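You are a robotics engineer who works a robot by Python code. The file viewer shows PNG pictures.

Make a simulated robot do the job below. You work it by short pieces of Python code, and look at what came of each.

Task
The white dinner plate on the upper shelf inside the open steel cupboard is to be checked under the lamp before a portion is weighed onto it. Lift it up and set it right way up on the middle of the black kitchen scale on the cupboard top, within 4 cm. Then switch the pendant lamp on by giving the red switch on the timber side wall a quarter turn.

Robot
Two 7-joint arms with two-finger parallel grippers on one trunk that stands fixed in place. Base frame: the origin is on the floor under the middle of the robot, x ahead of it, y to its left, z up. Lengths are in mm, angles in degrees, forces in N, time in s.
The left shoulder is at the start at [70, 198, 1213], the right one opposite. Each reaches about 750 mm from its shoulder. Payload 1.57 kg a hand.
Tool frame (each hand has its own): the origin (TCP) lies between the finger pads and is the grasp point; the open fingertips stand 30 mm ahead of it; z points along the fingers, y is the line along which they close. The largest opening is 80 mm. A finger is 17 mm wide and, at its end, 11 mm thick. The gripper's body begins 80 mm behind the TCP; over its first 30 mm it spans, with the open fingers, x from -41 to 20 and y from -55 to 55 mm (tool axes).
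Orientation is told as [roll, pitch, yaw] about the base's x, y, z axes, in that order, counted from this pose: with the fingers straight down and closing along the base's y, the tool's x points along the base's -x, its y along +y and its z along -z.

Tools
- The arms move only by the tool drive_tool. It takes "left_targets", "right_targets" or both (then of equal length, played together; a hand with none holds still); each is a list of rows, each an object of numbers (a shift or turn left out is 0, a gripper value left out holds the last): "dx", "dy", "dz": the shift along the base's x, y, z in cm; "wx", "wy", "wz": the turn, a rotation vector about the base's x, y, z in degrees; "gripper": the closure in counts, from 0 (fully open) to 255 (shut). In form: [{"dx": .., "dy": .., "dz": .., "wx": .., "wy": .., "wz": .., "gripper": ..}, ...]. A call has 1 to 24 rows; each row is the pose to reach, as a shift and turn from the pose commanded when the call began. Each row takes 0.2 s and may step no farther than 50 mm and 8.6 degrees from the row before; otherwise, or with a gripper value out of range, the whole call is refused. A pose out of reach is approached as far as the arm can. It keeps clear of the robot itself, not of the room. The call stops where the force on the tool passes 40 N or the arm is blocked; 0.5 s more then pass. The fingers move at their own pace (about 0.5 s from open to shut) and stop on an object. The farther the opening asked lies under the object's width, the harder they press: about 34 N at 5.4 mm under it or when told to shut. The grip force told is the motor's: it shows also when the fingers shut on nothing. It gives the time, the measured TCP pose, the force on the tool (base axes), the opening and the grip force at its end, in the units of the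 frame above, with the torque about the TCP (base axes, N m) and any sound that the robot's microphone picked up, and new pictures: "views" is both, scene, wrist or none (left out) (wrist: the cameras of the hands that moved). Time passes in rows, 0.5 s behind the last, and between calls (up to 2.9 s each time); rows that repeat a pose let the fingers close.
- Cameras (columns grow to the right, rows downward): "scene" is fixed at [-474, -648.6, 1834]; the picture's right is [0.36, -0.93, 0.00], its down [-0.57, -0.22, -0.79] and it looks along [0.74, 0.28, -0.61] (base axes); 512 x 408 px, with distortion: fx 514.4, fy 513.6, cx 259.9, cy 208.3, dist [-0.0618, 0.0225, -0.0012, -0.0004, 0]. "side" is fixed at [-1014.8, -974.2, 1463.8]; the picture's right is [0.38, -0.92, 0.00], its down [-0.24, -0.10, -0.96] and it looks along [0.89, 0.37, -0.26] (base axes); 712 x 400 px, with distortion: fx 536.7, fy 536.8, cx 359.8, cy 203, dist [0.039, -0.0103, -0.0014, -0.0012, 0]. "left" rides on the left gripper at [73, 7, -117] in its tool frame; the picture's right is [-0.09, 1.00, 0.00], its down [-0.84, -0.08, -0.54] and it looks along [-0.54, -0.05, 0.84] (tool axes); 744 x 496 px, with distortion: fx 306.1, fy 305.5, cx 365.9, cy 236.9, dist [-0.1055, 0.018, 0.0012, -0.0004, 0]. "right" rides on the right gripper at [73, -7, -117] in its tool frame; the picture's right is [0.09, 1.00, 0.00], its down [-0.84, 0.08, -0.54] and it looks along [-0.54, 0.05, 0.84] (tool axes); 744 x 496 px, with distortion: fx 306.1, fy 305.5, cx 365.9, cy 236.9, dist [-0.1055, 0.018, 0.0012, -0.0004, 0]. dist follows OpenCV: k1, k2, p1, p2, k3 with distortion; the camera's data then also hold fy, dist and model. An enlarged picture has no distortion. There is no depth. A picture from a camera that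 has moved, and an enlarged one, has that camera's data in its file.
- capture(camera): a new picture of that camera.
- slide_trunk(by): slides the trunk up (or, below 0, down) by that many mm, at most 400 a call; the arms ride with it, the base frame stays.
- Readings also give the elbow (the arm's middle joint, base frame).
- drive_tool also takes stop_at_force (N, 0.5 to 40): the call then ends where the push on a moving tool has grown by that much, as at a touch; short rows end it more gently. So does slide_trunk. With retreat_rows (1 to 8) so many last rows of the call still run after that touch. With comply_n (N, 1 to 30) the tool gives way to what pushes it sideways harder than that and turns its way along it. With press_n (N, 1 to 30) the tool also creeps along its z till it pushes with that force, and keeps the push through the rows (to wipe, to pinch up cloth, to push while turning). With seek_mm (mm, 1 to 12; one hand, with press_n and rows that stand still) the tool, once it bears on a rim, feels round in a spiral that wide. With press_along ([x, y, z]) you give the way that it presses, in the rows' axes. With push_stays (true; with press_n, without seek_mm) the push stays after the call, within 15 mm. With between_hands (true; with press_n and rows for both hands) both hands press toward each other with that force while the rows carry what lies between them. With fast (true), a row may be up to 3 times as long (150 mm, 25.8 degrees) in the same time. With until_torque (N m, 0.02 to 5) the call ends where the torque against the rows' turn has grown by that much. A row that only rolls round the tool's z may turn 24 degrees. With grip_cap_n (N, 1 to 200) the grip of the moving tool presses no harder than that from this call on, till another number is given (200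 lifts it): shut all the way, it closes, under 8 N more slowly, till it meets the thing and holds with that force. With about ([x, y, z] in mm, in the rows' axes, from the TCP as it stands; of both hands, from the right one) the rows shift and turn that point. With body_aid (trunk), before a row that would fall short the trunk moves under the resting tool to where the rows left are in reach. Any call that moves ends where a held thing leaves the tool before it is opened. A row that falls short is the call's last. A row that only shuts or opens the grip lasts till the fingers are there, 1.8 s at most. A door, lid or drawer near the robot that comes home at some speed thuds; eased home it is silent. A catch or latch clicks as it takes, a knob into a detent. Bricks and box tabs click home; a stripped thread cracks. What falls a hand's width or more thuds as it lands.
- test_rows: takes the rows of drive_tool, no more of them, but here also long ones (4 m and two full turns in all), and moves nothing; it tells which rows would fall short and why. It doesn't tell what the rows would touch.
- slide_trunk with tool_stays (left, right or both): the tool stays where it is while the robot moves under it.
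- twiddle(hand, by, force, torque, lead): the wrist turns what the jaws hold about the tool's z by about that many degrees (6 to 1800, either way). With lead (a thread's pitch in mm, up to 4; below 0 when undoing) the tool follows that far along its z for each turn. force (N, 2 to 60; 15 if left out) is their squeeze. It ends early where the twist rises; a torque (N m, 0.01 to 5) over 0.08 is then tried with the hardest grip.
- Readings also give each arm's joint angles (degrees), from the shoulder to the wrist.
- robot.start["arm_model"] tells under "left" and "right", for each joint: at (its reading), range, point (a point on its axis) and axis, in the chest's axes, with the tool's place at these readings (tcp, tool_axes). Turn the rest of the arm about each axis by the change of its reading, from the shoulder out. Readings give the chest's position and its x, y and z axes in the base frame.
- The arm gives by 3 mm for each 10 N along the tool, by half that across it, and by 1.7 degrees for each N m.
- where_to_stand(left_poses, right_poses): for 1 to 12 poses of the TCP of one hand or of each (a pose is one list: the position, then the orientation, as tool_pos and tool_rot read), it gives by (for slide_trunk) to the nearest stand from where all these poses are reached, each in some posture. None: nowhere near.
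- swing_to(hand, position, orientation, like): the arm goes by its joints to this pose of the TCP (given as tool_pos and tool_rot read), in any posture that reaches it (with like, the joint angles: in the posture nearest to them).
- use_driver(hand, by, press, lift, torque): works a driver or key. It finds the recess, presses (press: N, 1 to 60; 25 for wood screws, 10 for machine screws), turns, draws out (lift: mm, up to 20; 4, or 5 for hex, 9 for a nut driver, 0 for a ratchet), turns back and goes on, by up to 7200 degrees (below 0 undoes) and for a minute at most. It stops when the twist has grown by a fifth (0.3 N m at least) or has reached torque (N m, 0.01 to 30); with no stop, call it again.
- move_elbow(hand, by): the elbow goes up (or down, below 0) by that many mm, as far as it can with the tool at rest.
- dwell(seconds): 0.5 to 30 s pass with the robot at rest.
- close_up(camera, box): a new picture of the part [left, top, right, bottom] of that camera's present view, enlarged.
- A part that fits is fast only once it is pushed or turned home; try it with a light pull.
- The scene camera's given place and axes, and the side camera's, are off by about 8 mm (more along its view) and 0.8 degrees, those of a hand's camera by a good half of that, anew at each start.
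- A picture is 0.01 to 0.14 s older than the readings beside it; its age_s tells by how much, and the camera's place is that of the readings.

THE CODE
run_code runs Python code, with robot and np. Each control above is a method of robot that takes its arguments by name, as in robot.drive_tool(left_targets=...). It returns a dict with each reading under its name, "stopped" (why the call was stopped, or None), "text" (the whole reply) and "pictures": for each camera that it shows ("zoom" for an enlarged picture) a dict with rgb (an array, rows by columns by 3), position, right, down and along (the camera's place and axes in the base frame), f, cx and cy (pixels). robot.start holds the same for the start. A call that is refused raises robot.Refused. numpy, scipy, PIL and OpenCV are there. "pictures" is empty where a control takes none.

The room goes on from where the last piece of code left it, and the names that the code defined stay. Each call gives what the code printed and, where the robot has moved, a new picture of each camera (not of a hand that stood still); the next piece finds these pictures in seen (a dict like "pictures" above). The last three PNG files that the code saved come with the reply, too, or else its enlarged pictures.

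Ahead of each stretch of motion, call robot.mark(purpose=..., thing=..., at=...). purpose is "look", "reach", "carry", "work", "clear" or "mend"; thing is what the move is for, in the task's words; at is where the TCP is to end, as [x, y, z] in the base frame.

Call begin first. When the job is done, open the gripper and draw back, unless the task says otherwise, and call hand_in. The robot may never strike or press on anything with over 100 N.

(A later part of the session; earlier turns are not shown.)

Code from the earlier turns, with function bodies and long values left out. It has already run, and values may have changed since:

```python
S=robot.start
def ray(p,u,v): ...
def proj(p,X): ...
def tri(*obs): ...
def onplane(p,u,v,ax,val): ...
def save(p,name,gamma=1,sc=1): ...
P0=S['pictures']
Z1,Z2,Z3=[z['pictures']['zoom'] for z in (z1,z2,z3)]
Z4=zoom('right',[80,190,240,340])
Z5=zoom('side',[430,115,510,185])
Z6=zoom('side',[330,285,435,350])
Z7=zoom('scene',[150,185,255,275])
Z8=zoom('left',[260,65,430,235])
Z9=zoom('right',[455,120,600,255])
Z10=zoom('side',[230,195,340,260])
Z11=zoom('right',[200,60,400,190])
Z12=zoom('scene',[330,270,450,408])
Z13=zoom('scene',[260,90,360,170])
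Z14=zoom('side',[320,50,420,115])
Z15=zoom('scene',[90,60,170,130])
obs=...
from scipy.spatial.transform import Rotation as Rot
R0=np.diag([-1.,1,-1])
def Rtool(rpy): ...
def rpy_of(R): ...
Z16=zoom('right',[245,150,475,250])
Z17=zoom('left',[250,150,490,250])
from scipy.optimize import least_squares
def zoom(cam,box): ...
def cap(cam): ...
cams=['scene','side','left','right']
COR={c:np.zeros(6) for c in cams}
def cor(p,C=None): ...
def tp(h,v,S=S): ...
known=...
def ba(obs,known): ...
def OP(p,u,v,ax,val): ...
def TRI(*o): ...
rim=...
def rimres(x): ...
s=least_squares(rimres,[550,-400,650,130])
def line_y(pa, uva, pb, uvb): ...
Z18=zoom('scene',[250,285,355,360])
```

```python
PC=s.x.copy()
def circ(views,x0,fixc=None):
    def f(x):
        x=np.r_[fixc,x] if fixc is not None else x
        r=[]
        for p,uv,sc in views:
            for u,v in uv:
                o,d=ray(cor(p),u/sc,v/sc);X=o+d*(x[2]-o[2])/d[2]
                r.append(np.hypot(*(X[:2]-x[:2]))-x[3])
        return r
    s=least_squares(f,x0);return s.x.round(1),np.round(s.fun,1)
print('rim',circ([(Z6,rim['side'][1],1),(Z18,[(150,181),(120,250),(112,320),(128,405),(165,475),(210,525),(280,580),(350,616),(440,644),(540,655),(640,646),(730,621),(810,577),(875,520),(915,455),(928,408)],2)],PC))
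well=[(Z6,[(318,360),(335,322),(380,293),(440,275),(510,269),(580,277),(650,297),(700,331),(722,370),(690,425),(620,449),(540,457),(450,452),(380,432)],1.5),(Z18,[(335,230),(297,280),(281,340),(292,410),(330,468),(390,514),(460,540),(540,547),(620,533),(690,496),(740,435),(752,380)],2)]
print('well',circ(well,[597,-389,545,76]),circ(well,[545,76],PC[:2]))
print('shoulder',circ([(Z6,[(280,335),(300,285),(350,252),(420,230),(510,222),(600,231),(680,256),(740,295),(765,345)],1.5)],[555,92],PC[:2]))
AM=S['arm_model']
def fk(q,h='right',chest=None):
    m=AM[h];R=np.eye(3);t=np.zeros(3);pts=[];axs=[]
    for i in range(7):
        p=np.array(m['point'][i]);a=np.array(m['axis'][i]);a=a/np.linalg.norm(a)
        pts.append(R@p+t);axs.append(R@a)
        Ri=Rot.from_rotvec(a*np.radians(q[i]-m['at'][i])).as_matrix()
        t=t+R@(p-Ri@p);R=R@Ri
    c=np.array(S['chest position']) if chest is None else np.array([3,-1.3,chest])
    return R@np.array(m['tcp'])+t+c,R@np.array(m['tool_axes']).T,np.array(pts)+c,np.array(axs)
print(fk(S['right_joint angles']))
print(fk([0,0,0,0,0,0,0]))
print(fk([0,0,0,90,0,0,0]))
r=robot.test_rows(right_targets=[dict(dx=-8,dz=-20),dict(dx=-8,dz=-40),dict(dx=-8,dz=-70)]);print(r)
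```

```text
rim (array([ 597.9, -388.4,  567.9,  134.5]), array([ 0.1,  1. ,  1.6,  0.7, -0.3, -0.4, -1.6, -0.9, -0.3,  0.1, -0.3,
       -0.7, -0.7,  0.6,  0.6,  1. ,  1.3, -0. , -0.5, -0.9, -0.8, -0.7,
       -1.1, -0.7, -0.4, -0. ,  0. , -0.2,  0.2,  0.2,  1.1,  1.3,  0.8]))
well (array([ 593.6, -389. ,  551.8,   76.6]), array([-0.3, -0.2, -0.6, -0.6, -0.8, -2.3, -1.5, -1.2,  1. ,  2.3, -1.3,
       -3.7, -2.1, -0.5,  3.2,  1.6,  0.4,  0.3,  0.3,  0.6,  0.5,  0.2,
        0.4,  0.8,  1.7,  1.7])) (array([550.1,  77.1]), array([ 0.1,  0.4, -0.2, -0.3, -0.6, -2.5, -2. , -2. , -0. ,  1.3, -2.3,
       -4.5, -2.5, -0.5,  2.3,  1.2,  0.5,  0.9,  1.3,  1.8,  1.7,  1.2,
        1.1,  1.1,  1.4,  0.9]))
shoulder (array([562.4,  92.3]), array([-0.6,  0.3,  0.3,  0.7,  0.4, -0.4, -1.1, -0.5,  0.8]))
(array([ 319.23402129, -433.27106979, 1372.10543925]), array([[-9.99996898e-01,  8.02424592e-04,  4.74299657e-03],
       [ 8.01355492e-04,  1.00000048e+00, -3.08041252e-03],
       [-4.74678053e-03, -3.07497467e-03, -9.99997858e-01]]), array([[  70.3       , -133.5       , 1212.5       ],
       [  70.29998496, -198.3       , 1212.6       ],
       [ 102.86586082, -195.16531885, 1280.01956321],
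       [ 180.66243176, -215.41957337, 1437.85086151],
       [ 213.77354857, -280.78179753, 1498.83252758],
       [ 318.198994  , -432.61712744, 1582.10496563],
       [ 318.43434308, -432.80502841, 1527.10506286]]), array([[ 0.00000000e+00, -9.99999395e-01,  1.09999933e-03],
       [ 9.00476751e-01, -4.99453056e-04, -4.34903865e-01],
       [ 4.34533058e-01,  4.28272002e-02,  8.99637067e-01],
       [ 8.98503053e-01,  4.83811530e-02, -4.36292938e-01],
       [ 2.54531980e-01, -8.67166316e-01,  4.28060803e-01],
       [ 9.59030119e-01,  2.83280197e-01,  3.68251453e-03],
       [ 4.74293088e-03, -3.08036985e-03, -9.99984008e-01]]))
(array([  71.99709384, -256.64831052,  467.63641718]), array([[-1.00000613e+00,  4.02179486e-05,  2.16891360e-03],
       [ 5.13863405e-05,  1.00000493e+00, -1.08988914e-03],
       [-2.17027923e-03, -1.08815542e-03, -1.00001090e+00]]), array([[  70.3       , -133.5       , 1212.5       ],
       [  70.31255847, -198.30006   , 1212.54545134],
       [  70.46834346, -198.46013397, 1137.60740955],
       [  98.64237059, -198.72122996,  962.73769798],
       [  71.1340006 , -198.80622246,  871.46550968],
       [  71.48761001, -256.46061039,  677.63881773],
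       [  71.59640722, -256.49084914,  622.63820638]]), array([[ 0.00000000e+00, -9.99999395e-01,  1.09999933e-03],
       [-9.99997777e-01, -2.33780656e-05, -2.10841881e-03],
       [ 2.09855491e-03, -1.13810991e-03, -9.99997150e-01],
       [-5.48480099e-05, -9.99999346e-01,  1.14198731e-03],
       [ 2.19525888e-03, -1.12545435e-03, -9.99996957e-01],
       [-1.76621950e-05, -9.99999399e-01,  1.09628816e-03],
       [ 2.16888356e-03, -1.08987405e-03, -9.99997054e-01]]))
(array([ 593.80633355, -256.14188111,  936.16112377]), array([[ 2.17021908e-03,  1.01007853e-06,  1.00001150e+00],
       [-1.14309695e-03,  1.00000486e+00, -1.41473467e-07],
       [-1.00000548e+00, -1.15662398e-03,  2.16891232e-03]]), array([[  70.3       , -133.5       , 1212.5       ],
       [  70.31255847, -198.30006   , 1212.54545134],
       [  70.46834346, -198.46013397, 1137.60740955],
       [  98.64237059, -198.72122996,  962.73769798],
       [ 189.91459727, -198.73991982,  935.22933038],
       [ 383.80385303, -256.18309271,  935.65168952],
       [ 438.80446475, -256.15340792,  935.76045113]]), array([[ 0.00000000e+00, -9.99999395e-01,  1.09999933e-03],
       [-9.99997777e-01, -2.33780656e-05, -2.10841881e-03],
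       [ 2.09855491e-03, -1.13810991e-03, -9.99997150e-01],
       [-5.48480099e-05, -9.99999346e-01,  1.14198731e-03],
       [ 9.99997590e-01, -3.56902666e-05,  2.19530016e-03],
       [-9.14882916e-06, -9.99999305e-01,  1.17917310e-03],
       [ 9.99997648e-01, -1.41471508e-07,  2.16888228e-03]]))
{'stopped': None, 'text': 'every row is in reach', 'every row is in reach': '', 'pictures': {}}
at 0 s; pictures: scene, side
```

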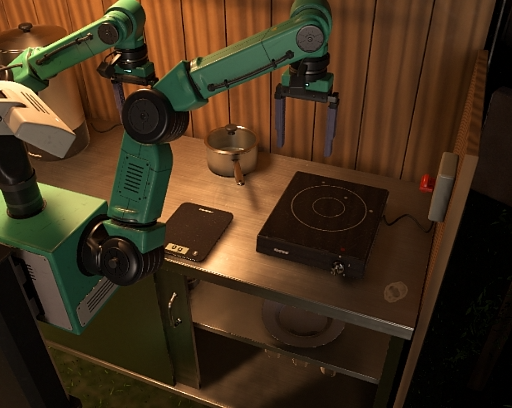

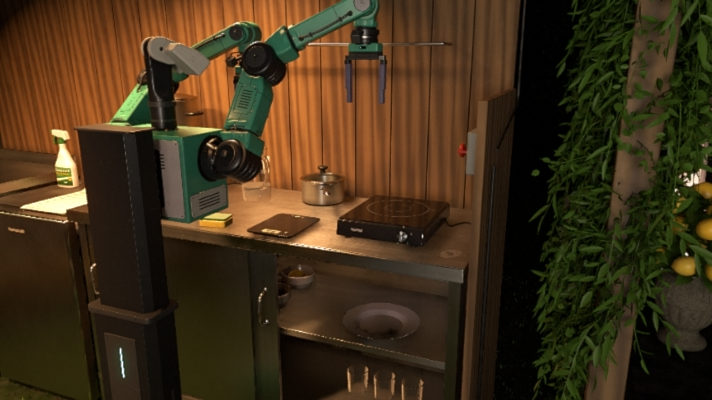

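```python
LIM=np.array(AM['right']['range'])
def Rside(yaw,pitch,side=1,roll=0):
    # fingers forward (yaw about z, pitch down), closing upright, camera on the left (side=1)
    z=np.array([1.,0,0]);x=np.array([0,side*1.,0]);y=np.cross(z,x)
    return Rot.from_euler('xyz',[roll,pitch,yaw],degrees=True).as_matrix()@np.stack([x,y,z],1)
def ik(p,R,q0,chest,it=60,k=0.0):
    q=np.array(q0,float)
    for i in range(it):
        t,Rr,pts,ax=fk(q,chest=chest)
        e=np.r_[(p-t)/300,Rot.from_matrix(R@Rr.T).as_rotvec()]
        if np.linalg.norm(e)<2e-4 and i>3: break
        J=np.vstack([np.cross(ax,t-pts).T/300,ax.T])
        n=np.linalg.norm(e); e=e*min(1,.3/n)
        W=np.ones(7)
        for _ in range(3):
            Jw=J*W;Ji=Jw.T@np.linalg.inv(Jw@Jw.T+1e-4*np.eye(6));dq=Ji@e
            if i<3 and k:
                u=(q-LIM.mean(1))/(np.ptp(LIM,axis=1)/2);dq+=(np.eye(7)-Ji@Jw)@(-k*u**5*W)
            qn=q+np.degrees(dq);bad=((qn<LIM[:,0])|(qn>LIM[:,1]))&(W>0)
            if not bad.any(): break
            W[bad]=0
        q=np.clip(qn,LIM[:,0],LIM[:,1])
    t,Rr,pts,ax=fk(q,chest=chest)
    return q,np.linalg.norm(t-p),np.degrees(Rot.from_matrix(R@Rr.T).magnitude()),pts
def sim(keys,q0,k=0.02,n=12):
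    q=np.array(q0,float)
    for (p0,Ra,c0),(p1,Rb,c1) in zip(keys[:-1],keys[1:]):
        w=Rot.from_matrix(Rb@Ra.T).as_rotvec();worst=0
        for s_ in np.linspace(0,1,n+1)[1:]:
            q,e,ea,pts=ik(np.array(p0)*(1-s_)+np.array(p1)*s_,Rot.from_rotvec(w*s_).as_matrix()@Ra,q,c0*(1-s_)+c1*s_,k=k)
            worst=max(worst,e+ea)
        print(np.round(p1),c1,'q',q.round(),'elb',pts[3].round(),'wr',pts[5].round(),'err',round(worst,1))
    return q
def held(c,yaw,z): return np.array([c[0]-126*np.cos(np.radians(yaw)),c[1]-126*np.sin(np.radians(yaw)),z])
for side in (1,-1):
    print('side',side, np.degrees(Rot.from_matrix(Rside(0,9,side)@R0.T).as_rotvec()))
    keys=[([322,-435,1161],R0,1002),([290,-440,800],Rot.from_rotvec(.25*Rot.from_matrix(Rside(0,9,side)@R0.T).as_rotvec()).as_matrix()@R0,1002),([380,-389,585],Rside(0,9,side),1002),([472,-389,565],Rside(0,9,side),1002),
      (held((400,-360),20,600),Rside(20,9,side),1002),(held((195,-300),40,620),Rside(40,9,side),1002),(held((195,-300),40,830),Rside(40,9,side),1212),(held((200,-270),40,985),Rside(40,9,side),1212),(held((350,-150),30,985),Rside(30,9,side),1212),(held((481,-81),14,965),Rside(14,9,side),1212),(held((481,-81),14,940),Rside(14,9,side),1212),(held((420,-96),14,950),Rside(14,9,side),1212)]
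    sim(keys,S['right_joint angles'])
print('chest corners',TRI((P0['scene'],77,335),(P0['side'],190,221)),TRI((P0['scene'],57,254),(P0['side'],180,140)),TRI((P0['scene'],107,202),(P0['side'],222,129)))
```

```text
side 1 [ 62.60747095 -62.60747095 -73.3039302 ]
[ 290 -440  800] 1002 q [147.  11. 112. 129.  63.  57.  81.] elb [ 210. -271. 1198.] wr [ 226. -486.  995.] err 0.0
[ 380 -389  585] 1002 q [155. 115. 141.  96.  87.  52.  63.] elb [  40. -417.  882.] wr [ 173. -389.  618.] err 0.0
[ 472 -389  565] 1002 q [170. 131. 147.  80.  75.  35.  67.] elb [  63. -377.  826.] wr [ 258. -388.  602.] err 7.5
[ 282. -403.  600.] 1002 q [147. 104. 129.  87.  63.  72.  84.] elb [  40. -435.  923.] wr [  87. -474.  633.] err 0.0
[  98. -381.  620.] 1002 q [136. 106. 113.  73.  44.  99.  78.] elb [  13. -431.  927.] wr [ -60. -514.  653.] err 0.0
[  98. -381.  830.] 1212 q [137. 106. 112.  73.  44.  99.  78.] elb [  14. -431. 1137.] wr [ -60. -514.  863.] err 0.0
[ 103. -351.  985.] 1212 q [128.  69.  97. 116.  46. 112.  55.] elb [ 124. -441. 1250.] wr [ -55. -484. 1018.] err 0.0
[ 241. -213.  985.] 1212 q [136.  71. 122. 141.  67.  83.  51.] elb [ 122. -442. 1245.] wr [  61. -343.  972.] err 40.1
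[ 359. -111.  965.] 1212 q [153. 127. 145. 141. 114.  43.  -1.] elb [  17. -387. 1056.] wr [ 172. -155.  955.] err 54.2
[ 359. -111.  940.] 1212 q [151. 126. 145. 141. 113.  43.  -0.] elb [  13. -390. 1060.] wr [ 164. -159.  951.] err 37.4
[ 298. -126.  950.] 1212 q [131. 127. 145. 141.  82.  47.  17.] elb [ -37. -388. 1087.] wr [  96. -173.  931.] err 39.1
side -1 [-62.60747095 -62.60747095  73.3039302 ]
[ 290 -440  800] 1002 q [162.   7. 127. 143.  83.  16.  30.] elb [ 160. -250. 1232.] wr [ 243. -415.  999.] err 20.7
[ 380 -389  585] 1002 q [ 78.  16. 146.  99. 149. 101. -64.] elb [ 297. -281.  932.] wr [ 211. -481.  732.] err 245.2
[ 472 -389  565] 1002 q [ 75.  15. 146.  82. 149.  92. -56.] elb [ 294. -277.  918.] wr [ 284. -490.  714.] err 101.2
[ 282. -403.  600.] 1002 q [ 36.  22. 146.  50. 163. 106. -60.] elb [ 183. -309.  807.] wr [ 161. -532.  617.] err 96.5
[  98. -381.  620.] 1002 q [  1.  28. 146.  22. 163. 106. -75.] elb [  50. -329.  789.] wr [  26. -535.  581.] err 162.8
[  98. -381.  830.] 1212 q [  1.  28. 146.  22. 163. 106. -75.] elb [  50. -329.  999.] wr [  26. -535.  791.] err 162.8
[ 103. -351.  985.] 1212 q [  8.  34. 146.  22. 163. 106. -66.] elb [  74. -351. 1013.] wr [  73. -578.  826.] err 306.4
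[ 241. -213.  985.] 1212 q [ 28.  34. 144.  22. 163. 106. -52.] elb [ 143. -352. 1028.] wr [ 210. -579.  854.] err 328.4
[ 359. -111.  965.] 1212 q [ 38.  34. 141.  22. 163. 106. -44.] elb [ 176. -353. 1045.] wr [ 275. -581.  889.] err 384.0
[ 359. -111.  940.] 1212 q [ 36.  34. 143.  22. 163. 106. -45.] elb [ 168. -352. 1040.] wr [ 259. -580.  878.] err 383.5
[ 298. -126.  950.] 1212 q [ 30.  34. 147.  22. 163. 106. -49.] elb [ 149. -351. 1029.] wr [ 219. -577.  855.] err 383.2
chest corners (array([ -32.8, -126.8, 1079.5]), [2.1, 2.1]) (array([ -21.6, -119.5, 1269.6]), [6.3, 6.3]) (array([ 119. , -127.9, 1279.5]), [2.1, 2.1])
at 0 s; pictures: none, as the robot has not moved
```

```python
BOX={'counter':([362,-712,856],[980,900,900]),'hob':([440,-565,900],[805,-275,968]),'wall':([365,-770,0],[1000,-712,1400]),'switch':([460,-715,1135],[570,-648,1260]),
'door':([345,-105,100],[440,900,856]),'post':([380,-712,0],[430,-665,856]),'shelf':([458,-700,515],[950,600,542]),'scale':([371,-166,900],[592,3,917]),'lefthand':([290,-100,1275],[440,30,1600])}
def armpts(q,chest):
    t,R,pts,ax=fk(q,chest=chest)
    L=[(pts[3],60),((pts[1]+pts[3])/2,55),(pts[4],45),((pts[4]+pts[5])/2,50),(pts[5],55),(pts[6],50)]
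    for v,r in [([0,45,25],10),([0,-45,25],10),([0,48,-30],12),([0,-48,-30],12),([0,40,-95],25),([0,-40,-95],25),([-20,0,-100],25),([78,-7,-122],35)]: L.append((t+R@np.array(v),r))
    return L,t
def clear(q,chest):
    L,t=armpts(q,chest);best=(1e9,'')
    P=np.array([l[0] for l in L]);r=np.array([l[1] for l in L])
    for n,(a,b) in BOX.items():
        d=np.linalg.norm(np.maximum(0,np.maximum(np.array(a)-P,P-np.array(b))),axis=1)-r
        if d.min()<best[0]: best=(d.min(),n)
    return best,t
def swingcheck(q0,q1,chest,n=25,pr=False):
    out=[clear(q0+(q1-q0)*s_,chest) for s_ in np.linspace(0,1,n)]
    T=np.array([o[1] for o in out]);d=(T[-1]-T[0]);d/=np.linalg.norm(d)
    dev=np.linalg.norm(np.cross(T-T[0],d),axis=1).max()
    if pr:
        for o in out: print(o[1].round(),round(o[0][0]),o[0][1])
    return min(o[0] for o in out),round(dev)
q0=np.array(S['right_joint angles'])
res=[]
for x in (150,220,290):
  for y in (-330,-400):
    for z in (800,950,1080):
      for yaw in (0,25):
        for seed in ([-30,20,20,100,0,0,90],[-30,45,-20,100,0,30,90],[-20,70,-40,100,30,40,80],[-10,5,50,100,-10,50,90]):
            q,e,ea,pts=ik(np.array([x,y,z]),Rside(yaw,9),seed,1212)
            if e+ea<1:
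                c,dev=swingcheck(q0,q,1212,15);res.append((round(c[0]),c[1],dev,x,y,z,yaw,q.round()))
res.sort(key=lambda r:-r[0])
for r in res[:40]: print(r)
```

```text
(99, 'lefthand', 290, 150, -330, 1080, 25, array([ -17.,  135., -116.,  143.,   42.,  106.,   67.]))
(99, 'lefthand', 269, 150, -400, 1080, 25, array([ -18.,  132., -111.,  128.,   50.,  113.,   77.]))
(99, 'lefthand', 298, 220, -400, 1080, 25, array([-35., 140., -90., 134.,  66., 114.,  80.]))
(73, 'hob', 291, 220, -330, 950, 25, array([-64., 120., -53., 132.,  76., 105.,  59.]))
(68, 'hob', 273, 220, -400, 950, 0, array([-51., 113., -60., 134.,  95., 107.,  65.]))
(66, 'lefthand', 148, 220, -400, 950, 25, array([-63.,  13.,  45.,  99., -37.,  71., 153.]))
(64, 'hob', 269, 220, -400, 950, 25, array([-56., 116., -61., 118.,  75., 106.,  73.]))
(61, 'lefthand', 120, 220, -400, 950, 25, array([-49.,   5.,  55.,  96., -53.,  81., 163.]))
(58, 'hob', 98, 150, -400, 950, 25, array([-63.,   4.,  53.,  94., -41.,  85., 152.]))
(57, 'hob', 93, 150, -400, 950, 25, array([-60.,   2.,  55.,  93., -45.,  87., 154.]))
(57, 'lefthand', 143, 220, -330, 950, 25, array([-64.,  -1.,  42., 111., -47.,  68., 154.]))
(50, 'lefthand', 132, 220, -400, 950, 0, array([-64.,  -8.,  41., 115., -38.,  48., 151.]))
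(48, 'lefthand', 100, 150, -330, 950, 25, array([-65., -11.,  50., 107., -49.,  84., 151.]))
(48, 'lefthand', 127, 220, -400, 950, 0, array([-62., -10.,  43., 115., -42.,  50., 153.]))
(47, 'counter', 230, 150, -330, 950, 0, array([-63., 100., -61., 139.,  76., 112.,  47.]))
(46, 'counter', 245, 150, -330, 950, 25, array([-64., 109., -63., 127.,  63., 108.,  53.]))
(46, 'counter', 195, 290, -330, 950, 25, array([-62.,  14.,  33., 113., -39.,  51., 153.]))
(46, 'counter', 213, 290, -400, 950, 25, array([-65.,  28.,  35., 101., -23.,  55., 147.]))
(45, 'lefthand', 91, 150, -330, 950, 25, array([-59., -14.,  55., 106., -54.,  88., 154.]))
(44, 'counter', 167, 290, -330, 950, 0, array([-63.,  -9.,  25., 126., -45.,  31., 147.]))
(44, 'counter', 158, 290, -330, 950, 0, array([-61., -12.,  28., 125., -51.,  34., 152.]))
(44, 'counter', 186, 290, -400, 950, 0, array([-62.,   5.,  32., 118., -30.,  31., 146.]))
(44, 'counter', 197, 290, -400, 950, 0, array([-65.,   9.,  30., 120., -21.,  28., 139.]))
(42, 'lefthand', 90, 150, -400, 950, 0, array([-66., -16.,  50., 109., -40.,  64., 151.]))
(41, 'hob', 331, 290, -330, 950, 25, array([-54., 124., -47., 132.,  86.,  95.,  67.]))
(37, 'lefthand', 72, 150, -400, 950, 0, array([-54., -22.,  61., 108., -52.,  72., 159.]))
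(37, 'counter', 223, 150, -400, 950, 25, array([-62., 108., -66., 113.,  67., 114.,  66.]))
(35, 'counter', 224, 150, -400, 950, 0, array([-46., 104., -77., 129.,  82., 113.,  62.]))
(35, 'hob', 317, 290, -400, 950, 0, array([-41., 117., -54., 135., 105.,  94.,  67.]))
(34, 'hob', 307, 290, -400, 950, 25, array([-47., 119., -55., 118.,  81.,  95.,  79.]))
(10, 'counter', 184, 220, -400, 800, 0, array([-62.,  26.,   5.,  91.,  23.,  50.,  95.]))
(8, 'counter', 143, 150, -400, 800, 25, array([-56.,  30.,  10.,  61.,  -8.,  81., 115.]))
(5, 'counter', 137, 220, -400, 800, 0, array([-50.,   4.,  25.,  81., -20.,  54., 122.]))
(4, 'counter', 164, 220, -330, 800, 25, array([-56.,  23.,   9.,  80., -15.,  62., 116.]))
(4, 'counter', 173, 220, -400, 800, 0, array([-60.,  20.,   9.,  89.,  12.,  49., 102.]))
(3, 'counter', 141, 150, -400, 800, 25, array([-54.,  27.,  14.,  59., -14.,  82., 118.]))
(2, 'counter', 190, 150, -400, 800, 0, array([-62.,  61., -35.,  93.,  68.,  83.,  72.]))
(2, 'counter', 144, 220, -400, 800, 25, array([-46.,  25.,  18.,  63., -22.,  74., 126.]))
(1, 'counter', 143, 150, -330, 800, 25, array([-60.,  16.,  16.,  74., -22.,  74., 116.]))
(1, 'counter', 141, 150, -330, 800, 25, array([-58.,  13.,  19.,  73., -27.,  76., 119.]))
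at 0 s; pictures: none, as the robot has not moved
```

```python
def row(p,R,p0,Rb,g=None):
    d=(np.array(p,float)-np.array(p0,float))/10;w=np.degrees(Rot.from_matrix(R@Rb.T).as_rotvec())
    r=dict(dx=float(d[0]),dy=float(d[1]),dz=float(d[2]),wx=float(w[0]),wy=float(w[1]),wz=float(w[2]))
    if g is not None: r['gripper']=float(g)
    return r
p0=np.array(S['right_tool_pos']);Rb=Rtool(S['right_tool_rot'])
def test(keys,p0=p0,Rb=Rb,chest=1212):
    return robot.test_rows(right_targets=[row(np.array(p)+[0,0,chest-c],R,p0,Rb) for p,R,c in keys])['text']
def part(f,Ra,Rb_): return Rot.from_rotvec(f*Rot.from_matrix(Rb_@Ra.T).as_rotvec()).as_matrix()@Ra
G=Rside(0,9)
tail=[([380,-389,585],G,1002),([472,-389,565],G,1002),
      (held((400,-360),20,600),Rside(20,9),1002),(held((195,-300),35,620),Rside(35,9),1002),(held((200,-290),35,985),Rside(35,9),1212),(held((350,-200),30,985),Rside(30,9),1212),(held((481,-81),14,965),Rside(14,9),1212),(held((481,-81),14,940),Rside(14,9),1212),(held((420,-96),14,950),Rside(14,9),1212)]
print(test([([290,-440,800],part(.25,R0,G),1002)]+tail))
print(test([([290,-440,1000],part(.6,R0,G),1002)]+tail))
print(test([([290,-540,900],R0,1002),([300,-500,700],part(.25,R0,G),1002)]+tail))
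for yaw in (0,14,50):
  print(yaw,robot.where_to_stand(right_poses=[list(held((481,-81),yaw,z)-b*Rside(yaw,9)[:,2])+list(rpy_of(Rside(yaw,9))) for z,b in ((965,0),(940,0),(940,60))])['text'])
print(robot.where_to_stand(right_poses=[[472,-389,565]+list(rpy_of(G))])['text'])
```

```text
right hand would fall short: row 3, 7, 8, 9, 10 (row 3: joint 1, 3 at its end (1 is at the shoulder); short by 7.0 mm and 0.0 degrees; another posture of the arm reaches the last pose; with body_aid the robot looks for a place from which the rows are in reach)
right hand would fall short: row 3, 7, 8, 9, 10 (row 3: joint 1, 3 at its end (1 is at the shoulder); short by 8.0 mm and 0.0 degrees; another posture of the arm reaches the last pose; with body_aid the robot looks for a place from which the rows are in reach)
right hand would fall short: row 4, 8, 9, 10, 11 (row 4: joint 1, 3 at its end (1 is at the shoulder); short by 9.0 mm and 0.0 degrees; another posture of the arm reaches the last pose; with body_aid the robot looks for a place from which the rows are in reach)
0 by: 0.0
14 by: 0.0
50 by: 0.0
by: -300.0
at 0 s; pictures: scene, side
```

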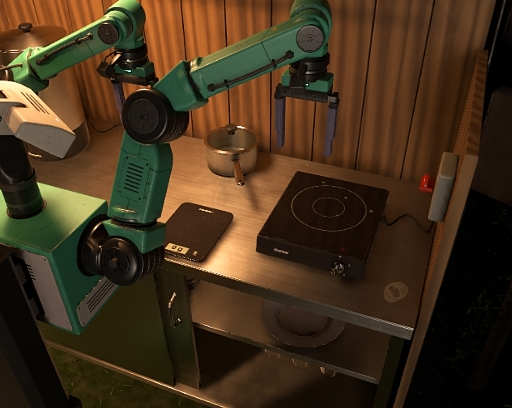

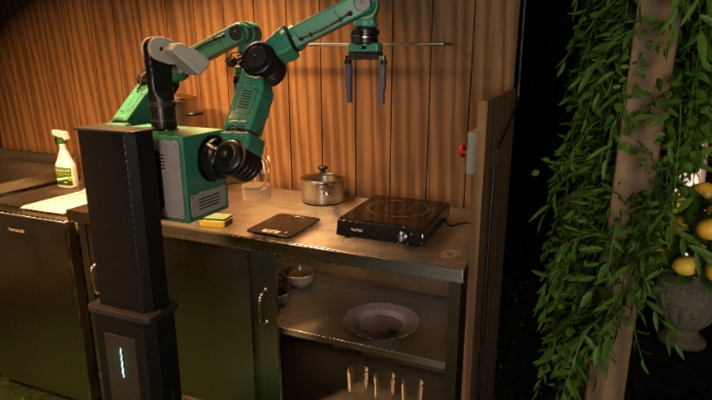

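```python
import time
_P=np.array(AM['right']['point']);_A=np.array(AM['right']['axis']);_A/=np.linalg.norm(_A,axis=1)[:,None];_AT=np.array(AM['right']['at'])
_K=np.array([[[0,-a[2],a[1]],[a[2],0,-a[0]],[-a[1],a[0],0]] for a in _A]);_K2=_K@_K
_T=np.array(AM['right']['tcp']);_TA=Rot.from_matrix(np.array(AM['right']['tool_axes']).T).as_matrix()
def fkb(Q,chest):
    N=len(Q);th=np.radians(Q-_AT);R=np.tile(np.eye(3),(N,1,1));t=np.tile([3,-1.3,chest],(N,1)).astype(float);pts=np.zeros((N,7,3));ax=np.zeros((N,7,3))
    for i in range(7):
        pts[:,i]=R@_P[i]+t;ax[:,i]=R@_A[i]
        Ri=np.eye(3)+np.sin(th[:,i])[:,None,None]*_K[i]+(1-np.cos(th[:,i]))[:,None,None]*_K2[i]
        R=R@Ri;t=pts[:,i]-R@_P[i]
    return R@_T+t,R@_TA,pts,ax
def ikb(P,R,Q,chest,it=4):
    Q=Q.copy()
    for i in range(it+1):
        t,Rr,pts,ax=fkb(Q,chest)
        e=np.concatenate([(P-t)/300,Rot.from_matrix(R@Rr.transpose(0,2,1)).as_rotvec()],1)
        if i==it: break
        n=np.linalg.norm(e,axis=1,keepdims=True);e=e*np.minimum(1,.25/(n+1e-9))
        J=np.concatenate([np.cross(ax,t[:,None]-pts)/300,ax],2).transpose(0,2,1);W=np.ones_like(Q)
        for _ in range(2):
            Jw=J*W[:,None];dq=(Jw.transpose(0,2,1)@np.linalg.solve(Jw@Jw.transpose(0,2,1)+2e-4*np.eye(6),e[...,None]))[...,0]
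            Qn=Q+np.degrees(dq);W=W*((Qn>=LIM[:,0])&(Qn<=LIM[:,1]))
        Q=np.clip(Qn,LIM[:,0],LIM[:,1])
    return Q,np.linalg.norm(e,axis=1)*300,t,Rr,pts
HP=[([0,45,25],10),([0,-45,25],10),([0,48,-30],12),([0,-48,-30],12),([0,40,-95],25),([0,-40,-95],25),([-20,0,-100],25),([78,-7,-122],35)]
def clearb(t,R,pts,chest,skip=()):
    P=[pts[:,3],pts[:,4],(pts[:,4]+pts[:,5])/2,pts[:,5],pts[:,6]]+[t+R@np.array(v,float) for v,r in HP]
    r=np.array([60,45,50,55,50]+[r for v,r in HP]);P=np.stack(P,1)
    B=dict(BOX);B['lefthand']=([290,-100,chest+63],[440,30,chest+390]);B['chest']=([-100,-100,chest-110],[100,100,chest+45]);B['col']=([-330,-100,0],[-60,100,1350])
    return np.min([(np.linalg.norm(np.maximum(0,np.maximum(np.array(a)-P,P-np.array(b))),axis=2)-r).min(1) for n,(a,b) in B.items() if n not in skip],0)
def bez(C,s_): return (1-s_)**3*C[0]+3*s_*(1-s_)**2*C[1]+3*s_**2*(1-s_)*C[2]+s_**3*C[3]
# descent with the trunk at its start height, ending in front of the cupboard (then the trunk goes down 210)
pe=np.array([290,-400,800.]);Re=Rside(0,9);we=Rot.from_matrix(Re@Rb.T).as_rotvec()
def ctrl(X):
    return [p0+0*X[:,:3],p0+(pe-p0)/3+X[:,0:3],p0+(pe-p0)*2/3+X[:,3:6],pe+0*X[:,:3]],[0*X[:,:3],we/3+X[:,6:9]/300,we*2/3+X[:,9:12]/300,we+0*X[:,:3]]
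def evalp(X,n=24,pr=False):
    N=len(X);Q=np.tile(np.clip(q0,LIM[:,0],LIM[:,1]),(N,1));CP,CW=ctrl(X)
    err=np.zeros(N);cl=np.full(N,1e9);L=np.zeros(N);Lq=np.zeros(N);pp=CP[0];Rp=np.tile(Rb,(N,1,1));lm=np.zeros(N)
    for s_ in np.linspace(0,1,n+1)[1:]:
        P=bez(CP,s_);R=Rot.from_rotvec(bez(CW,s_)).as_matrix()@Rb
        Qn,e,t,Rr,pts=ikb(P,R,Q,1212,3);err=np.maximum(err,e);c=clearb(t,Rr,pts,1212);cl=np.minimum(cl,c+20*(s_>.9))
        L+=np.linalg.norm(P-pp,axis=1)+150*Rot.from_matrix(R@Rp.transpose(0,2,1)).magnitude();Lq+=np.sum((Qn-Q)**2,1);Q=Qn;pp=P;Rp=R
        if pr: print(P[0].round(),Rr[0][:,2].round(2),Q[0].round(),'elb',pts[0,3].round(),round(e[0],1),round(c[0]))
    return Q,err,cl,L,np.sqrt(Lq*n)
rng=np.random.default_rng(0);t0=time.time();sols=[]
for trial in range(3):
    mu=np.zeros(12);C=np.eye(12)*170**2
    for g in range(14):
        X=rng.multivariate_normal(mu,C,300);Q,err,cl,L,Lq=evalp(X)
        cost=L+.7*Lq+10*np.minimum(err,100)+12*np.maximum(0,55-cl)+10*np.maximum(0,Q[:,0]-30)
        i=np.argsort(cost)[:35];C=(X[i]-mu).T@(X[i]-mu)/35*.8+.2*C;mu=X[i].mean(0)
    b=i[0];sols.append(X[b]);print(round(cost[b]),Q[b].round(),err[b].round(1),cl[b].round(),L[b].round(),Lq[b].round(),X[b].round(),time.time()-t0)
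```

```text
2133 [135. 112. 147. 100.  81.  65.  67.] 0.0 53.0 930.0 182.0 [  64.  -22. -145. -108.   -3. -180.  156.   89.   -1.   46.  203.  227.] 2.1396231651306152
2132 [135. 112. 147. 100.  81.  65.  67.] 0.0 53.0 930.0 182.0 [  63.  -43. -153. -107.    1. -185.  118.   92.   32.   25.  226.  231.] 4.2527008056640625
2132 [135. 112. 147. 100.  81.  65.  67.] 0.0 53.0 926.0 189.0 [  65.  -35. -158. -108.    5. -181.  118.   46.   -6.   34.  251.  240.] 6.417482852935791
at 0 s; pictures: none, as the robot has not moved
```

```python
t0=time.time()
X=rng.normal(0,1,(20000,12))*np.r_[[250]*6,[350]*6];Q,err,cl,L,Lq=evalp(X)
def cf(Q,err,cl,L,Lq): return L+.5*Lq+10*np.minimum(err,100)+12*np.maximum(0,55-cl)+30*np.maximum(0,Q[:,0]-20)
cost=cf(Q,err,cl,L,Lq);idx=np.argsort(cost)[:10]
for b in idx: print(round(cost[b]),Q[b].round(),err[b].round(1),cl[b].round(),L[b].round(),Lq[b].round())
X0=X[idx[:6]];sols=[]
for mu in X0:
    C=np.eye(12)*60**2
    for g in range(25):
        X=rng.multivariate_normal(mu,C,250);Q,err,cl,L,Lq=evalp(X);cost=cf(Q,err,cl,L,Lq)
        i=np.argsort(cost)[:30];C=(X[i]-mu).T@(X[i]-mu)/30*.7+.3*C;mu=X[i].mean(0)
    b=i[0];sols.append(X[b]);print(round(cost[b]),Q[b].round(),err[b].round(1),cl[b].round(),L[b].round(),Lq[b].round(),X[b].round(),time.time()-t0)
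```

```text
2407 [  4.  30. 147.  14. 156. 103. 116.] 298.2 64.0 1163.0 487.0
2642 [ -2.  28. 147.  10. 164. 105. 122.] 566.3 49.0 1148.0 835.0
2752 [  6. -23. 147. 108. 164. 115.  83.] 623.6 59.0 1298.0 909.0
2861 [  3.  28. 147.  10. 164. 101. 112.] 258.6 43.0 1358.0 720.0
2882 [  3.  24. 147.   9. 164. 101. 113.] 272.8 42.0 1422.0 618.0
2951 [ 29.  20. 147.  50. 163. 107. 112.] 182.0 41.0 1274.0 490.0
2952 [   4.  -18.   95.   75. -102.   88.  146.] 925.9 33.0 1074.0 1220.0
2970 [  18.  -16.  116.   76. -120.   99.  142.] 828.5 53.0 1257.0 1382.0
2970 [-17.  36. 101. 135. -10.  22. 171.] 1093.2 87.0 1263.0 1415.0
2986 [ 12.  42. 147.   2. 164.  88. 140.] 754.3 28.0 1185.0 960.0
2239 [  3.  32. 147.  13. 152. 101. 117.] 319.4 56.0 1042.0 395.0 [  47.  -22.  -16.  -79. -122. -307. -122.   94.   29.  208.  337.  543.] 11.789145708084106
2346 [  7.  28. 147.  15. 164. 100. 119.] 291.5 57.0 1005.0 683.0 [  27.  -11.   14.  -39. -176. -138.  -53.   82.   19.  385.  230.  350.] 14.89096212387085
2320 [ 20. -14. 147.  97. 164. 115. 118.] 467.3 55.0 1028.0 583.0 [  4.  60.  25. -70. -31. -74.  89.  19.  64. 354. 353. 616.] 17.979511976242065
2313 [  8.  40. 147.  19. 134. 105. 116.] 381.8 56.0 1107.0 412.0 [ -87.   37.  -36.  -35. -216. -191.  -88.  206.  -56.  114.  290.  825.] 21.059531450271606
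2403 [  4.  31. 147.  15. 152. 102. 118.] 313.0 58.0 1145.0 516.0 [ -58.  293. -243.  -96.  -99. -313. -128.  237.  -47.  313.  390.  449.] 24.114130973815918
2342 [  7.  39. 147.  18. 138. 101. 117.] 378.0 69.0 1162.0 360.0 [ -42.  -32. -122.  -82. -214. -364.  450. -122.  243. -119.  394.  411.] 27.126715898513794
at 0 s; pictures: none, as the robot has not moved
```

```python
PCn=(598,-388.5)
def mk(gy,c0,c1,py,oy=48,oc=(200,-290)):
    G=Rside(gy,9);g=held(PCn,gy,564)
    return [([322,-435,1371.5-1212+c0],R0,c0),([285,-450,c0-100],part(.4,R0,G),c0),(g-110*G[:,2],G,c0),(g,G,c0),
      (held((400,-370),(gy+oy)/2,600),Rside((gy+oy)/2,9),c0),(held(oc,oy,630),Rside(oy,9),c0),(held(oc,oy,985),Rside(oy,9),c1),(held((350,-190),py,985),Rside(py,9),c1),(held((482,-82),py,965),Rside(py,9),c1),(held((482,-82),py,940),Rside(py,9),c1),(held((482,-82),py,940)-60*Rside(py,9)[:,2],Rside(py,9),c1)]
for a in [(15,1002,1212,48),(20,1002,1150,48),(20,1030,1100,48)]:
    print(a);k=mk(*a);sim(k,q0,k=0);print(test(k[1:]))
```

```text
(15, 1002, 1212, 48)
[ 285 -450  902] 1002 q [158.  11.  99. 119.  49.  78.  97.] elb [ 165. -271. 1224.] wr [ 194. -526. 1076.] err 0.0
[ 371. -449.  581.] 1002 q [165. 117. 131.  67.  54.  60.  99.] elb [  54. -412.  871.] wr [ 171. -503.  614.] err 0.0
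[ 476. -421.  564.] 1002 q [170. 129. 146.  66.  39.  41. 101.] elb [  64. -382.  831.] wr [ 250. -455.  613.] err 32.6
[ 293. -436.  600.] 1002 q [148. 118. 147.  59.  28.  75. 110.] elb [  21. -411.  878.] wr [ 116. -544.  633.] err 22.7
[ 116. -384.  630.] 1002 q [118. 110. 145.  69.  27.  95.  88.] elb [  -6. -428.  936.] wr [ -23. -538.  663.] err 0.0
[ 116. -384.  985.] 1212 q [126.  67. 101. 105.  45. 115.  62.] elb [ 131. -439. 1251.] wr [ -23. -538. 1018.] err 0.0
[ 266. -284.  985.] 1212 q [136.  49. 122. 133.  63.  91.  70.] elb [ 183. -402. 1307.] wr [ 127. -438. 1018.] err 0.0
[ 398. -176.  965.] 1212 q [158.  83. 147. 133.  68.  35.  77.] elb [  97. -448. 1217.] wr [ 259. -330.  998.] err 0.0
[ 398. -176.  940.] 1212 q [157.  93. 147. 127.  58.  31.  81.] elb [  81. -447. 1179.] wr [ 259. -330.  973.] err 0.0
[ 358. -220.  949.] 1212 q [154.  74. 137. 130.  63.  52.  78.] elb [ 111. -444. 1250.] wr [ 219. -374.  982.] err 0.0
right hand would fall short: row 3, 4 (row 3: joint 1, 3 at its end (1 is at the shoulder); short by 51.0 mm and 0.0 degrees; another posture of the arm reaches the last pose; with body_aid the robot looks for a place from which the rows are in reach)
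(20, 1002, 1150, 48)
[ 285 -450  902] 1002 q [157.  11. 100. 118.  48.  79.  97.] elb [ 167. -274. 1222.] wr [ 199. -530. 1076.] err 0.0
[ 378. -469.  581.] 1002 q [160. 117. 140.  65.  44.  60. 106.] elb [  46. -414.  875.] wr [ 170. -526.  632.] err 20.8
[ 480. -432.  564.] 1002 q [160. 110. 140.  84.  59.  47.  91.] elb [  54. -426.  898.] wr [ 207. -473.  648.] err 92.3
[ 296. -440.  600.] 1002 q [157. 117. 135.  54.  31.  79. 111.] elb [  37. -413.  875.] wr [ 124. -556.  633.] err 79.1
[ 116. -384.  630.] 1002 q [124. 106. 135.  70.  32.  96.  85.] elb [   8. -433.  937.] wr [ -23. -538.  663.] err 0.0
[ 116. -384.  985.] 1150 q [157.  57.  75. 112.  35. 113.  69.] elb [ 107. -423. 1257.] wr [ -23. -538. 1018.] err 0.0
[ 266. -284.  985.] 1150 q [161.  41. 103. 140.  53.  86.  81.] elb [ 130. -384. 1309.] wr [ 127. -438. 1018.] err 0.0
[ 398. -176.  965.] 1150 q [168.  65. 142. 143.  79.  41.  78.] elb [ 110. -432. 1234.] wr [ 259. -330.  998.] err 5.4
[ 398. -176.  940.] 1150 q [164.  72. 143. 139.  76.  39.  76.] elb [ 109. -441. 1204.] wr [ 259. -330.  973.] err 0.0
[ 358. -220.  949.] 1150 q [165.  58. 129. 140.  69.  57.  81.] elb [ 117. -421. 1257.] wr [ 219. -374.  982.] err 0.0
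right hand would fall short: row 3, 4, 8 (row 3: joint 1, 3 at its end (1 is at the shoulder); short by 101.0 mm and 0.0 degrees; another posture of the arm reaches the last pose; with body_aid the robot looks for a place from which the rows are in reach)
(20, 1030, 1100, 48)
[ 285 -450  930] 1030 q [157.  11. 100. 118.  48.  79.  97.] elb [ 167. -274. 1250.] wr [ 199. -530. 1104.] err 0.0
[ 378. -469.  581.] 1030 q [167. 126. 137.  51.  37.  63. 110.] elb [  55. -390.  869.] wr [ 170. -523.  631.] err 21.6
[ 480. -432.  564.] 1030 q [167. 126. 137.  67.  48.  50.  95.] elb [  55. -390.  869.] wr [ 204. -454.  621.] err 89.8
[ 296. -440.  600.] 1030 q [167. 132. 142.  29.  14.  87. 119.] elb [  52. -372.  849.] wr [ 124. -556.  633.] err 77.7
[ 116. -384.  630.] 1030 q [128. 121. 147.  56.  16.  96.  95.] elb [ -26. -405.  925.] wr [ -23. -538.  663.] err 0.0
[ 116. -384.  985.] 1100 q [169.  47.  67. 115.  28. 114.  76.] elb [  90. -398. 1252.] wr [ -23. -538. 1018.] err 0.0
[ 266. -284.  985.] 1100 q [167.  31.  99. 143.  49.  90.  89.] elb [ 118. -349. 1296.] wr [ 129. -444. 1015.] err 5.3
[ 398. -176.  965.] 1100 q [167.  51. 145. 143.  80.  51.  89.] elb [ 124. -403. 1237.] wr [ 276. -344.  988.] err 24.3
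[ 398. -176.  940.] 1100 q [167.  59. 144. 143.  79.  46.  83.] elb [ 117. -420. 1210.] wr [ 267. -337.  967.] err 17.3
[ 358. -220.  949.] 1100 q [167.  46. 129. 143.  69.  64.  88.] elb [ 122. -392. 1253.] wr [ 228. -384.  975.] err 11.7
right hand would fall short: row 2, 3, 4, 7, 8, 9, 10 (row 2: joint 1, 3 at its end (1 is at the shoulder); short by 18.0 mm and 3.0 degrees; another posture of the arm reaches the last pose; with body_aid the robot looks for a place from which the rows are in reach)
at 0 s; pictures: scene, side
```

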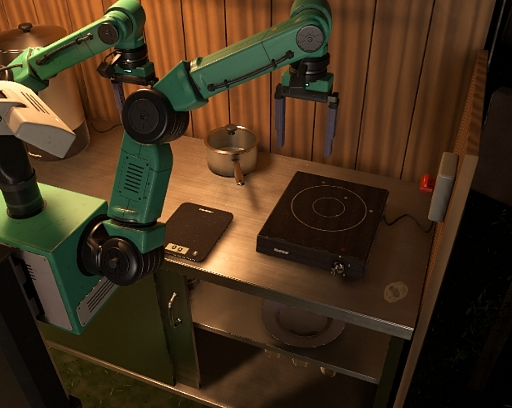

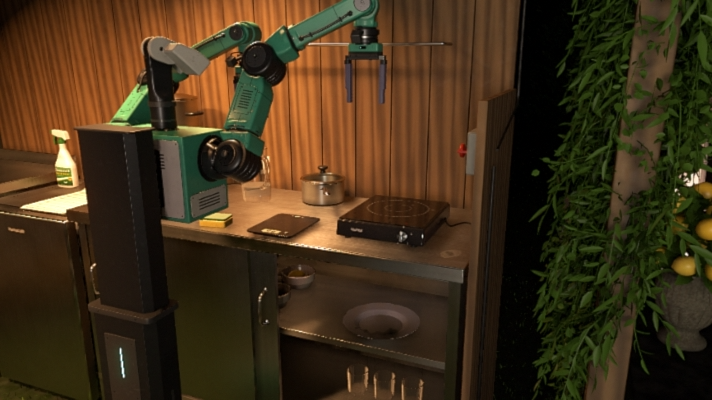

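```python
for gy in (0,-6,-12):
  for c0 in (930,960,1000,1040):
    G=Rside(gy,9);g=held(PCn,gy,564)
    ks=[([285,-450,c0-100],part(.4,R0,G),c0),(g-110*G[:,2],G,c0)]+[(g+np.array([d,0,0]),G,c0) for d in (0,15,30,45,60)]
    print(gy,c0,test(ks)[:120])
def Rsw(roll):
    z=np.array([0,-1.,0]);x=np.array([0,0,1.]);y=np.cross(z,x)
    return Rot.from_rotvec(z*np.radians(roll)).as_matrix()@np.stack([x,y,z],1)
k=mk(-6,960,1212,48,40)
for roll in (0,90,-90,180):
    print('switch',roll,Rsw(roll)[:,0].round())
    Rm=part(.5,Rside(48,9),Rsw(roll))
    k2=k+[(np.array([330,-260,1050]),Rside(40,9),1212),(np.array([480,-430,1180]),Rm,1212),(np.array([505,-570,1200]),Rsw(roll),1212),(np.array([505,-645,1200]),Rsw(roll),1212),(np.array([505,-645,1200]),Rsw(roll+90),1212)]
    sim(k2[len(k)-1:],[154,74,137,130,63,52,78],k=0)
sim(k,q0,k=0);print(test(k[1:]))
```

```text
0 930 right hand would fall short: row 5, 6, 7 (row 5: joint 1, 3 at its end (1 is at the shoulder); short by 17.0 mm and 0.0 
0 960 right hand would fall short: row 4, 5, 6, 7 (row 4: joint 1, 3 at its end (1 is at the shoulder); short by 9.0 mm and 0.
0 1000 right hand would fall short: row 3, 4, 5, 6, 7 (row 3: joint 1, 3 at its end (1 is at the shoulder); short by 9.0 mm and
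0 1040 right hand would fall short: row 3, 4, 5, 6, 7 (row 3: joint 1, 3 at its end (1 is at the shoulder); short by 34.0 mm an
-6 930 right hand would fall short: row 4, 5, 6, 7 (row 4: joint 1, 3 at its end (1 is at the shoulder); short by 10.0 mm and 0
-6 960 right hand would fall short: row 4, 5, 6, 7 (row 4: joint 1, 3 at its end (1 is at the shoulder); short by 14.0 mm and 0
-6 1000 right hand would fall short: row 3, 4, 5, 6, 7 (row 3: joint 1, 3 at its end (1 is at the shoulder); short by 10.0 mm an
-6 1040 right hand would fall short: row 3, 4, 5, 6, 7 (row 3: joint 1, 3 at its end (1 is at the shoulder); short by 29.0 mm an
-12 930 right hand would fall short: row 2, 3, 4, 5, 6, 7 (row 2: joint 1, 4 at its end (1 is at the shoulder); short by 201.0 m
-12 960 right hand would fall short: row 3, 4, 5, 6, 7 (row 3: joint 1, 3 at its end (1 is at the shoulder); short by 7.0 mm and
-12 1000 right hand would fall short: row 3, 4, 5, 6, 7 (row 3: joint 1, 3 at its end (1 is at the shoulder); short by 16.0 mm an
-12 1040 right hand would fall short: row 3, 4, 5, 6, 7 (row 3: joint 1, 3 at its end (1 is at the shoulder); short by 32.0 mm an
switch 0 [0. 0. 1.]
[ 330 -260 1050] 1212 q [164.  44. 119. 143.  70.  75.  83.] elb [ 129. -390. 1365.] wr [ 179. -409. 1072.] err 15.2
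[ 480 -430 1180] 1212 q [170.  58. 146. 131. 131.  91. 103.] elb [ 114. -418. 1327.] wr [ 269. -401. 1076.] err 38.4
[ 505 -570 1200] 1212 q [170.  75. 146. 113. 154. 101. 129.] elb [ 102. -444. 1257.] wr [ 268. -435. 1014.] err 212.7
[ 505 -645 1200] 1212 q [170.  74. 146.  97. 154.  84. 138.] elb [ 103. -443. 1262.] wr [ 278. -517. 1037.] err 210.6
[ 505 -645 1200] 1212 q [170.  79. 146. 117. 154. 115. 172.] elb [  99. -446. 1243.] wr [ 261. -405. 1000.] err 269.6
switch 90 [-1.  0.  0.]
[ 330 -260 1050] 1212 q [164.  44. 119. 143.  70.  75.  83.] elb [ 129. -390. 1365.] wr [ 179. -409. 1072.] err 15.2
[ 480 -430 1180] 1212 q [142. -14. 116.  97.  52.  62. 133.] elb [ 234. -161. 1400.] wr [ 421. -390. 1377.] err 15.1
[ 505 -570 1200] 1212 q [ 94. -20.  87.  76.   5.  34. 171.] elb [ 314. -140. 1230.] wr [ 505. -360. 1200.] err 0.0
[ 505 -645 1200] 1212 q [ 93.  -4.  86.  62.   8.  32. 170.] elb [ 321. -209. 1229.] wr [ 505. -435. 1200.] err 0.0
[ 505 -645 1200] 1212 q [ 63. -18.  50. 109.  88.  43. 171.] elb [ 297. -142. 1120.] wr [ 435. -364. 1261.] err 132.9
switch -90 [1. 0. 0.]
[ 330 -260 1050] 1212 q [164.  44. 119. 143.  70.  75.  83.] elb [ 129. -390. 1365.] wr [ 179. -409. 1072.] err 15.2
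[ 480 -430 1180] 1212 q [169.  18. 143. 134. 146.  58.  96.] elb [ 137. -291. 1437.] wr [ 264. -420. 1204.] err 40.9
[ 505 -570 1200] 1212 q [169.  79. 143. 114. 146. 106.  38.] elb [  99. -446. 1241.] wr [ 252. -427.  990.] err 231.8
[ 505 -645 1200] 1212 q [169.  76. 143.  94. 146.  83.  52.] elb [ 101. -445. 1253.] wr [ 262. -533. 1022.] err 229.5
[ 505 -645 1200] 1212 q [169.  76. 143.  94. 146.  83. 142.] elb [ 101. -445. 1253.] wr [ 262. -533. 1022.] err 202.2
switch 180 [-0.  0. -1.]
[ 330 -260 1050] 1212 q [164.  44. 119. 143.  70.  75.  83.] elb [ 129. -390. 1365.] wr [ 179. -409. 1072.] err 15.2
[ 480 -430 1180] 1212 q [161. -16. 144. 131. 130.  25. 104.] elb [ 170. -146. 1438.] wr [ 324. -360. 1302.] err 45.3
[ 505 -570 1200] 1212 q [113. -14. 130.  87. 114. -43. 137.] elb [ 306. -160. 1293.] wr [ 505. -360. 1200.] err 61.0
[ 505 -645 1200] 1212 q [108.   0. 127.  73. 110. -40. 135.] elb [ 312. -222. 1276.] wr [ 505. -435. 1200.] err 0.0
[ 505 -645 1200] 1212 q [ 94.  19. 114.  18. 163. -58. 169.] elb [ 299. -302. 1219.] wr [ 545. -455. 1268.] err 61.4
[ 285 -450  860] 960 q [161.   7.  99. 128.  55.  71.  96.] elb [ 154. -254. 1191.] wr [ 176. -503. 1031.] err 0.0
[ 365. -364.  581.] 960 q [170. 103. 120. 114. 107.  67.  50.] elb [  71. -437.  882.] wr [ 158. -342.  614.] err 0.0
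[ 473. -375.  564.] 960 q [170. 122. 146.  96. 104.  40.  44.] elb [  68. -402.  813.] wr [ 266. -354.  597.] err 0.0
[ 280. -407.  600.] 960 q [137.  91. 133. 102.  74.  78.  78.] elb [  67. -448.  929.] wr [  81. -467.  633.] err 0.0
[ 103. -371.  630.] 960 q [123.  91. 118.  92.  48. 101.  69.] elb [  51. -447.  933.] wr [ -55. -504.  663.] err 0.0
[ 103. -371.  985.] 1212 q [127.  70.  97. 111.  47. 115.  58.] elb [ 121. -442. 1247.] wr [ -55. -504. 1018.] err 0.0
[ 266. -284.  985.] 1212 q [137.  49. 122. 133.  62.  90.  71.] elb [ 180. -404. 1308.] wr [ 127. -438. 1018.] err 0.0
[ 398. -176.  965.] 1212 q [158.  83. 147. 133.  68.  35.  77.] elb [  97. -448. 1217.] wr [ 259. -330.  998.] err 0.0
[ 398. -176.  940.] 1212 q [157.  93. 147. 127.  58.  31.  81.] elb [  81. -447. 1179.] wr [ 259. -330.  973.] err 0.0
[ 358. -220.  949.] 1212 q [154.  74. 137. 130.  63.  52.  78.] elb [ 111. -444. 1250.] wr [ 219. -374.  982.] err 0.0
every row is in reach
at 0 s; pictures: scene, side
```

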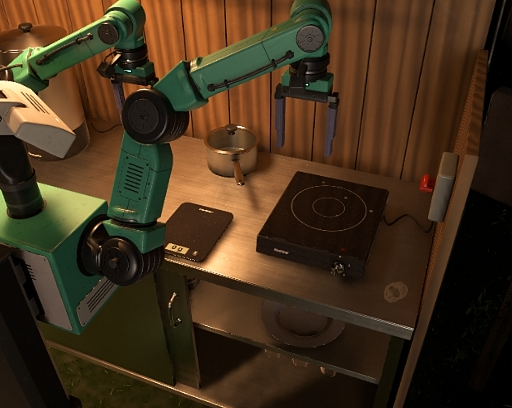

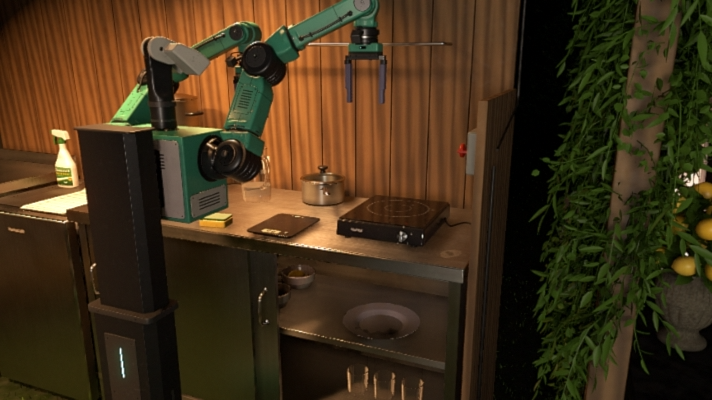

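```python
def evals(X,n=20,pr=False):
    N=len(X);X=np.clip(X,LIM[:,0]+8,LIM[:,1]-8);cl=np.full(N,1e9);T=[];RR=[]
    for s_ in np.linspace(0,1,n+1):
        Q=q0+(X-q0)*s_;t,Rr,pts,ax=fkb(Q,1212);c=clearb(t,Rr,pts,1212,skip=('chest',));c2=clearb(t,Rr,pts,1212)+45;cl=np.minimum(cl,np.minimum(c,c2));T.append(t);RR.append(Rr)
        if pr: print(t[0].round(),Rr[0][:,2].round(2),Q[0].round(),'elb',pts[0,3].round(),round(c[0]))
    T=np.array(T);d=T[-1]-T[0];ln=np.linalg.norm(d,axis=1,keepdims=True);d=d/ln
    al=np.clip(((T-T[0])*d).sum(2),0,ln[:,0]);dev=np.linalg.norm(T-T[0]-al[...,None]*d,axis=2).max(0);sink=np.minimum(T[0,:,2],T[-1,:,2])-T[:,:,2].min(0)
    L=np.linalg.norm(np.diff(T,axis=0),axis=2).sum(0)+150*sum(Rot.from_matrix(a@b.transpose(0,2,1)).magnitude() for a,b in zip(RR[1:],RR[:-1]))
    w=Rot.from_matrix(Re@Rr.transpose(0,2,1)).as_rotvec();L+=np.linalg.norm(pe-t,axis=1)+150*np.linalg.norm(w,axis=1)
    ta,Ra=t,Rr;err=np.zeros(N);cl2=np.full(N,1e9);mg=np.full(N,1e9)
    for s_ in np.linspace(0,1,11)[1:]:
        Q,e,t,Rr,pts=ikb(ta+(pe-ta)*s_,Rot.from_rotvec(w*s_).as_matrix()@Ra,Q,1212,3);err=np.maximum(err,e);c=clearb(t,Rr,pts,1212);cl2=np.minimum(cl2,c);mg=np.minimum(mg,np.minimum(Q-LIM[:,0],LIM[:,1]-Q).min(1))
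        if pr: print('  ',t[0].round(),Rr[0][:,2].round(2),Q[0].round(),'elb',pts[0,3].round(),round(e[0],1),round(c[0]))
    cost=L+10*np.maximum(0,85-cl)+10*np.maximum(0,50-cl2)+5*np.maximum(0,dev-150)+10*np.maximum(0,sink-30)+10*np.minimum(err,100)+30*np.maximum(0,Q[:,0]-20)+10*np.maximum(0,8-mg)+3*np.maximum(0,20-Q[:,1])
    return cost,X,Q,cl,cl2,dev,sink,L,err,ta
sols=[]
for mu in ([-49,5,55,96,-53,81,150],[-50,60,0,110,30,70,100],[-40,110,-60,120,70,100,70],[0,100,-90,120,60,100,70],[-20,10,60,110,-40,60,120]):
    mu=np.array(mu,float);C=np.eye(7)*20**2
    for g in range(25):
        X=rng.multivariate_normal(mu,C,250);o=evals(X);X=o[1]
        i=np.argsort(o[0])[:30];C=(X[i]-mu).T@(X[i]-mu)/30*.7+.3*C;mu=X[i].mean(0)
    b=i[0];sols.append(X[b]);print([np.round(a[b]).tolist() for a in o])
```

```text
[1850.0, [-27.0, 20.0, 33.0, 91.0, 21.0, 107.0, 82.0], [-51.0, 22.0, 8.0, 90.0, 13.0, 39.0, 102.0], 72.0, 33.0, 66.0, 0.0, 1552.0, 0.0, [189.0, -464.0, 1134.0]]
[1584.0, [54.0, 21.0, 32.0, 82.0, 72.0, 106.0, 27.0], [-56.0, 41.0, -4.0, 97.0, 49.0, 45.0, 79.0], 83.0, 33.0, 35.0, 0.0, 1390.0, 0.0, [270.0, -595.0, 1195.0]]
[1672.0, [13.0, 17.0, 39.0, 110.0, 125.0, 107.0, 20.0], [-56.0, 47.0, -8.0, 98.0, 57.0, 48.0, 75.0], 74.0, 33.0, 61.0, 0.0, 1390.0, 0.0, [278.0, -581.0, 1003.0]]
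[1701.0, [-8.0, 15.0, 17.0, 129.0, 108.0, 107.0, 25.0], [-54.0, 57.0, -16.0, 99.0, 69.0, 56.0, 70.0], 70.0, 33.0, 82.0, 0.0, 1382.0, 0.0, [277.0, -497.0, 1033.0]]
[1850.0, [-29.0, 21.0, 32.0, 92.0, 23.0, 107.0, 76.0], [-52.0, 25.0, 6.0, 92.0, 19.0, 39.0, 98.0], 72.0, 33.0, 65.0, 0.0, 1553.0, 0.0, [185.0, -463.0, 1132.0]]
at 0 s; pictures: none, as the robot has not moved
```

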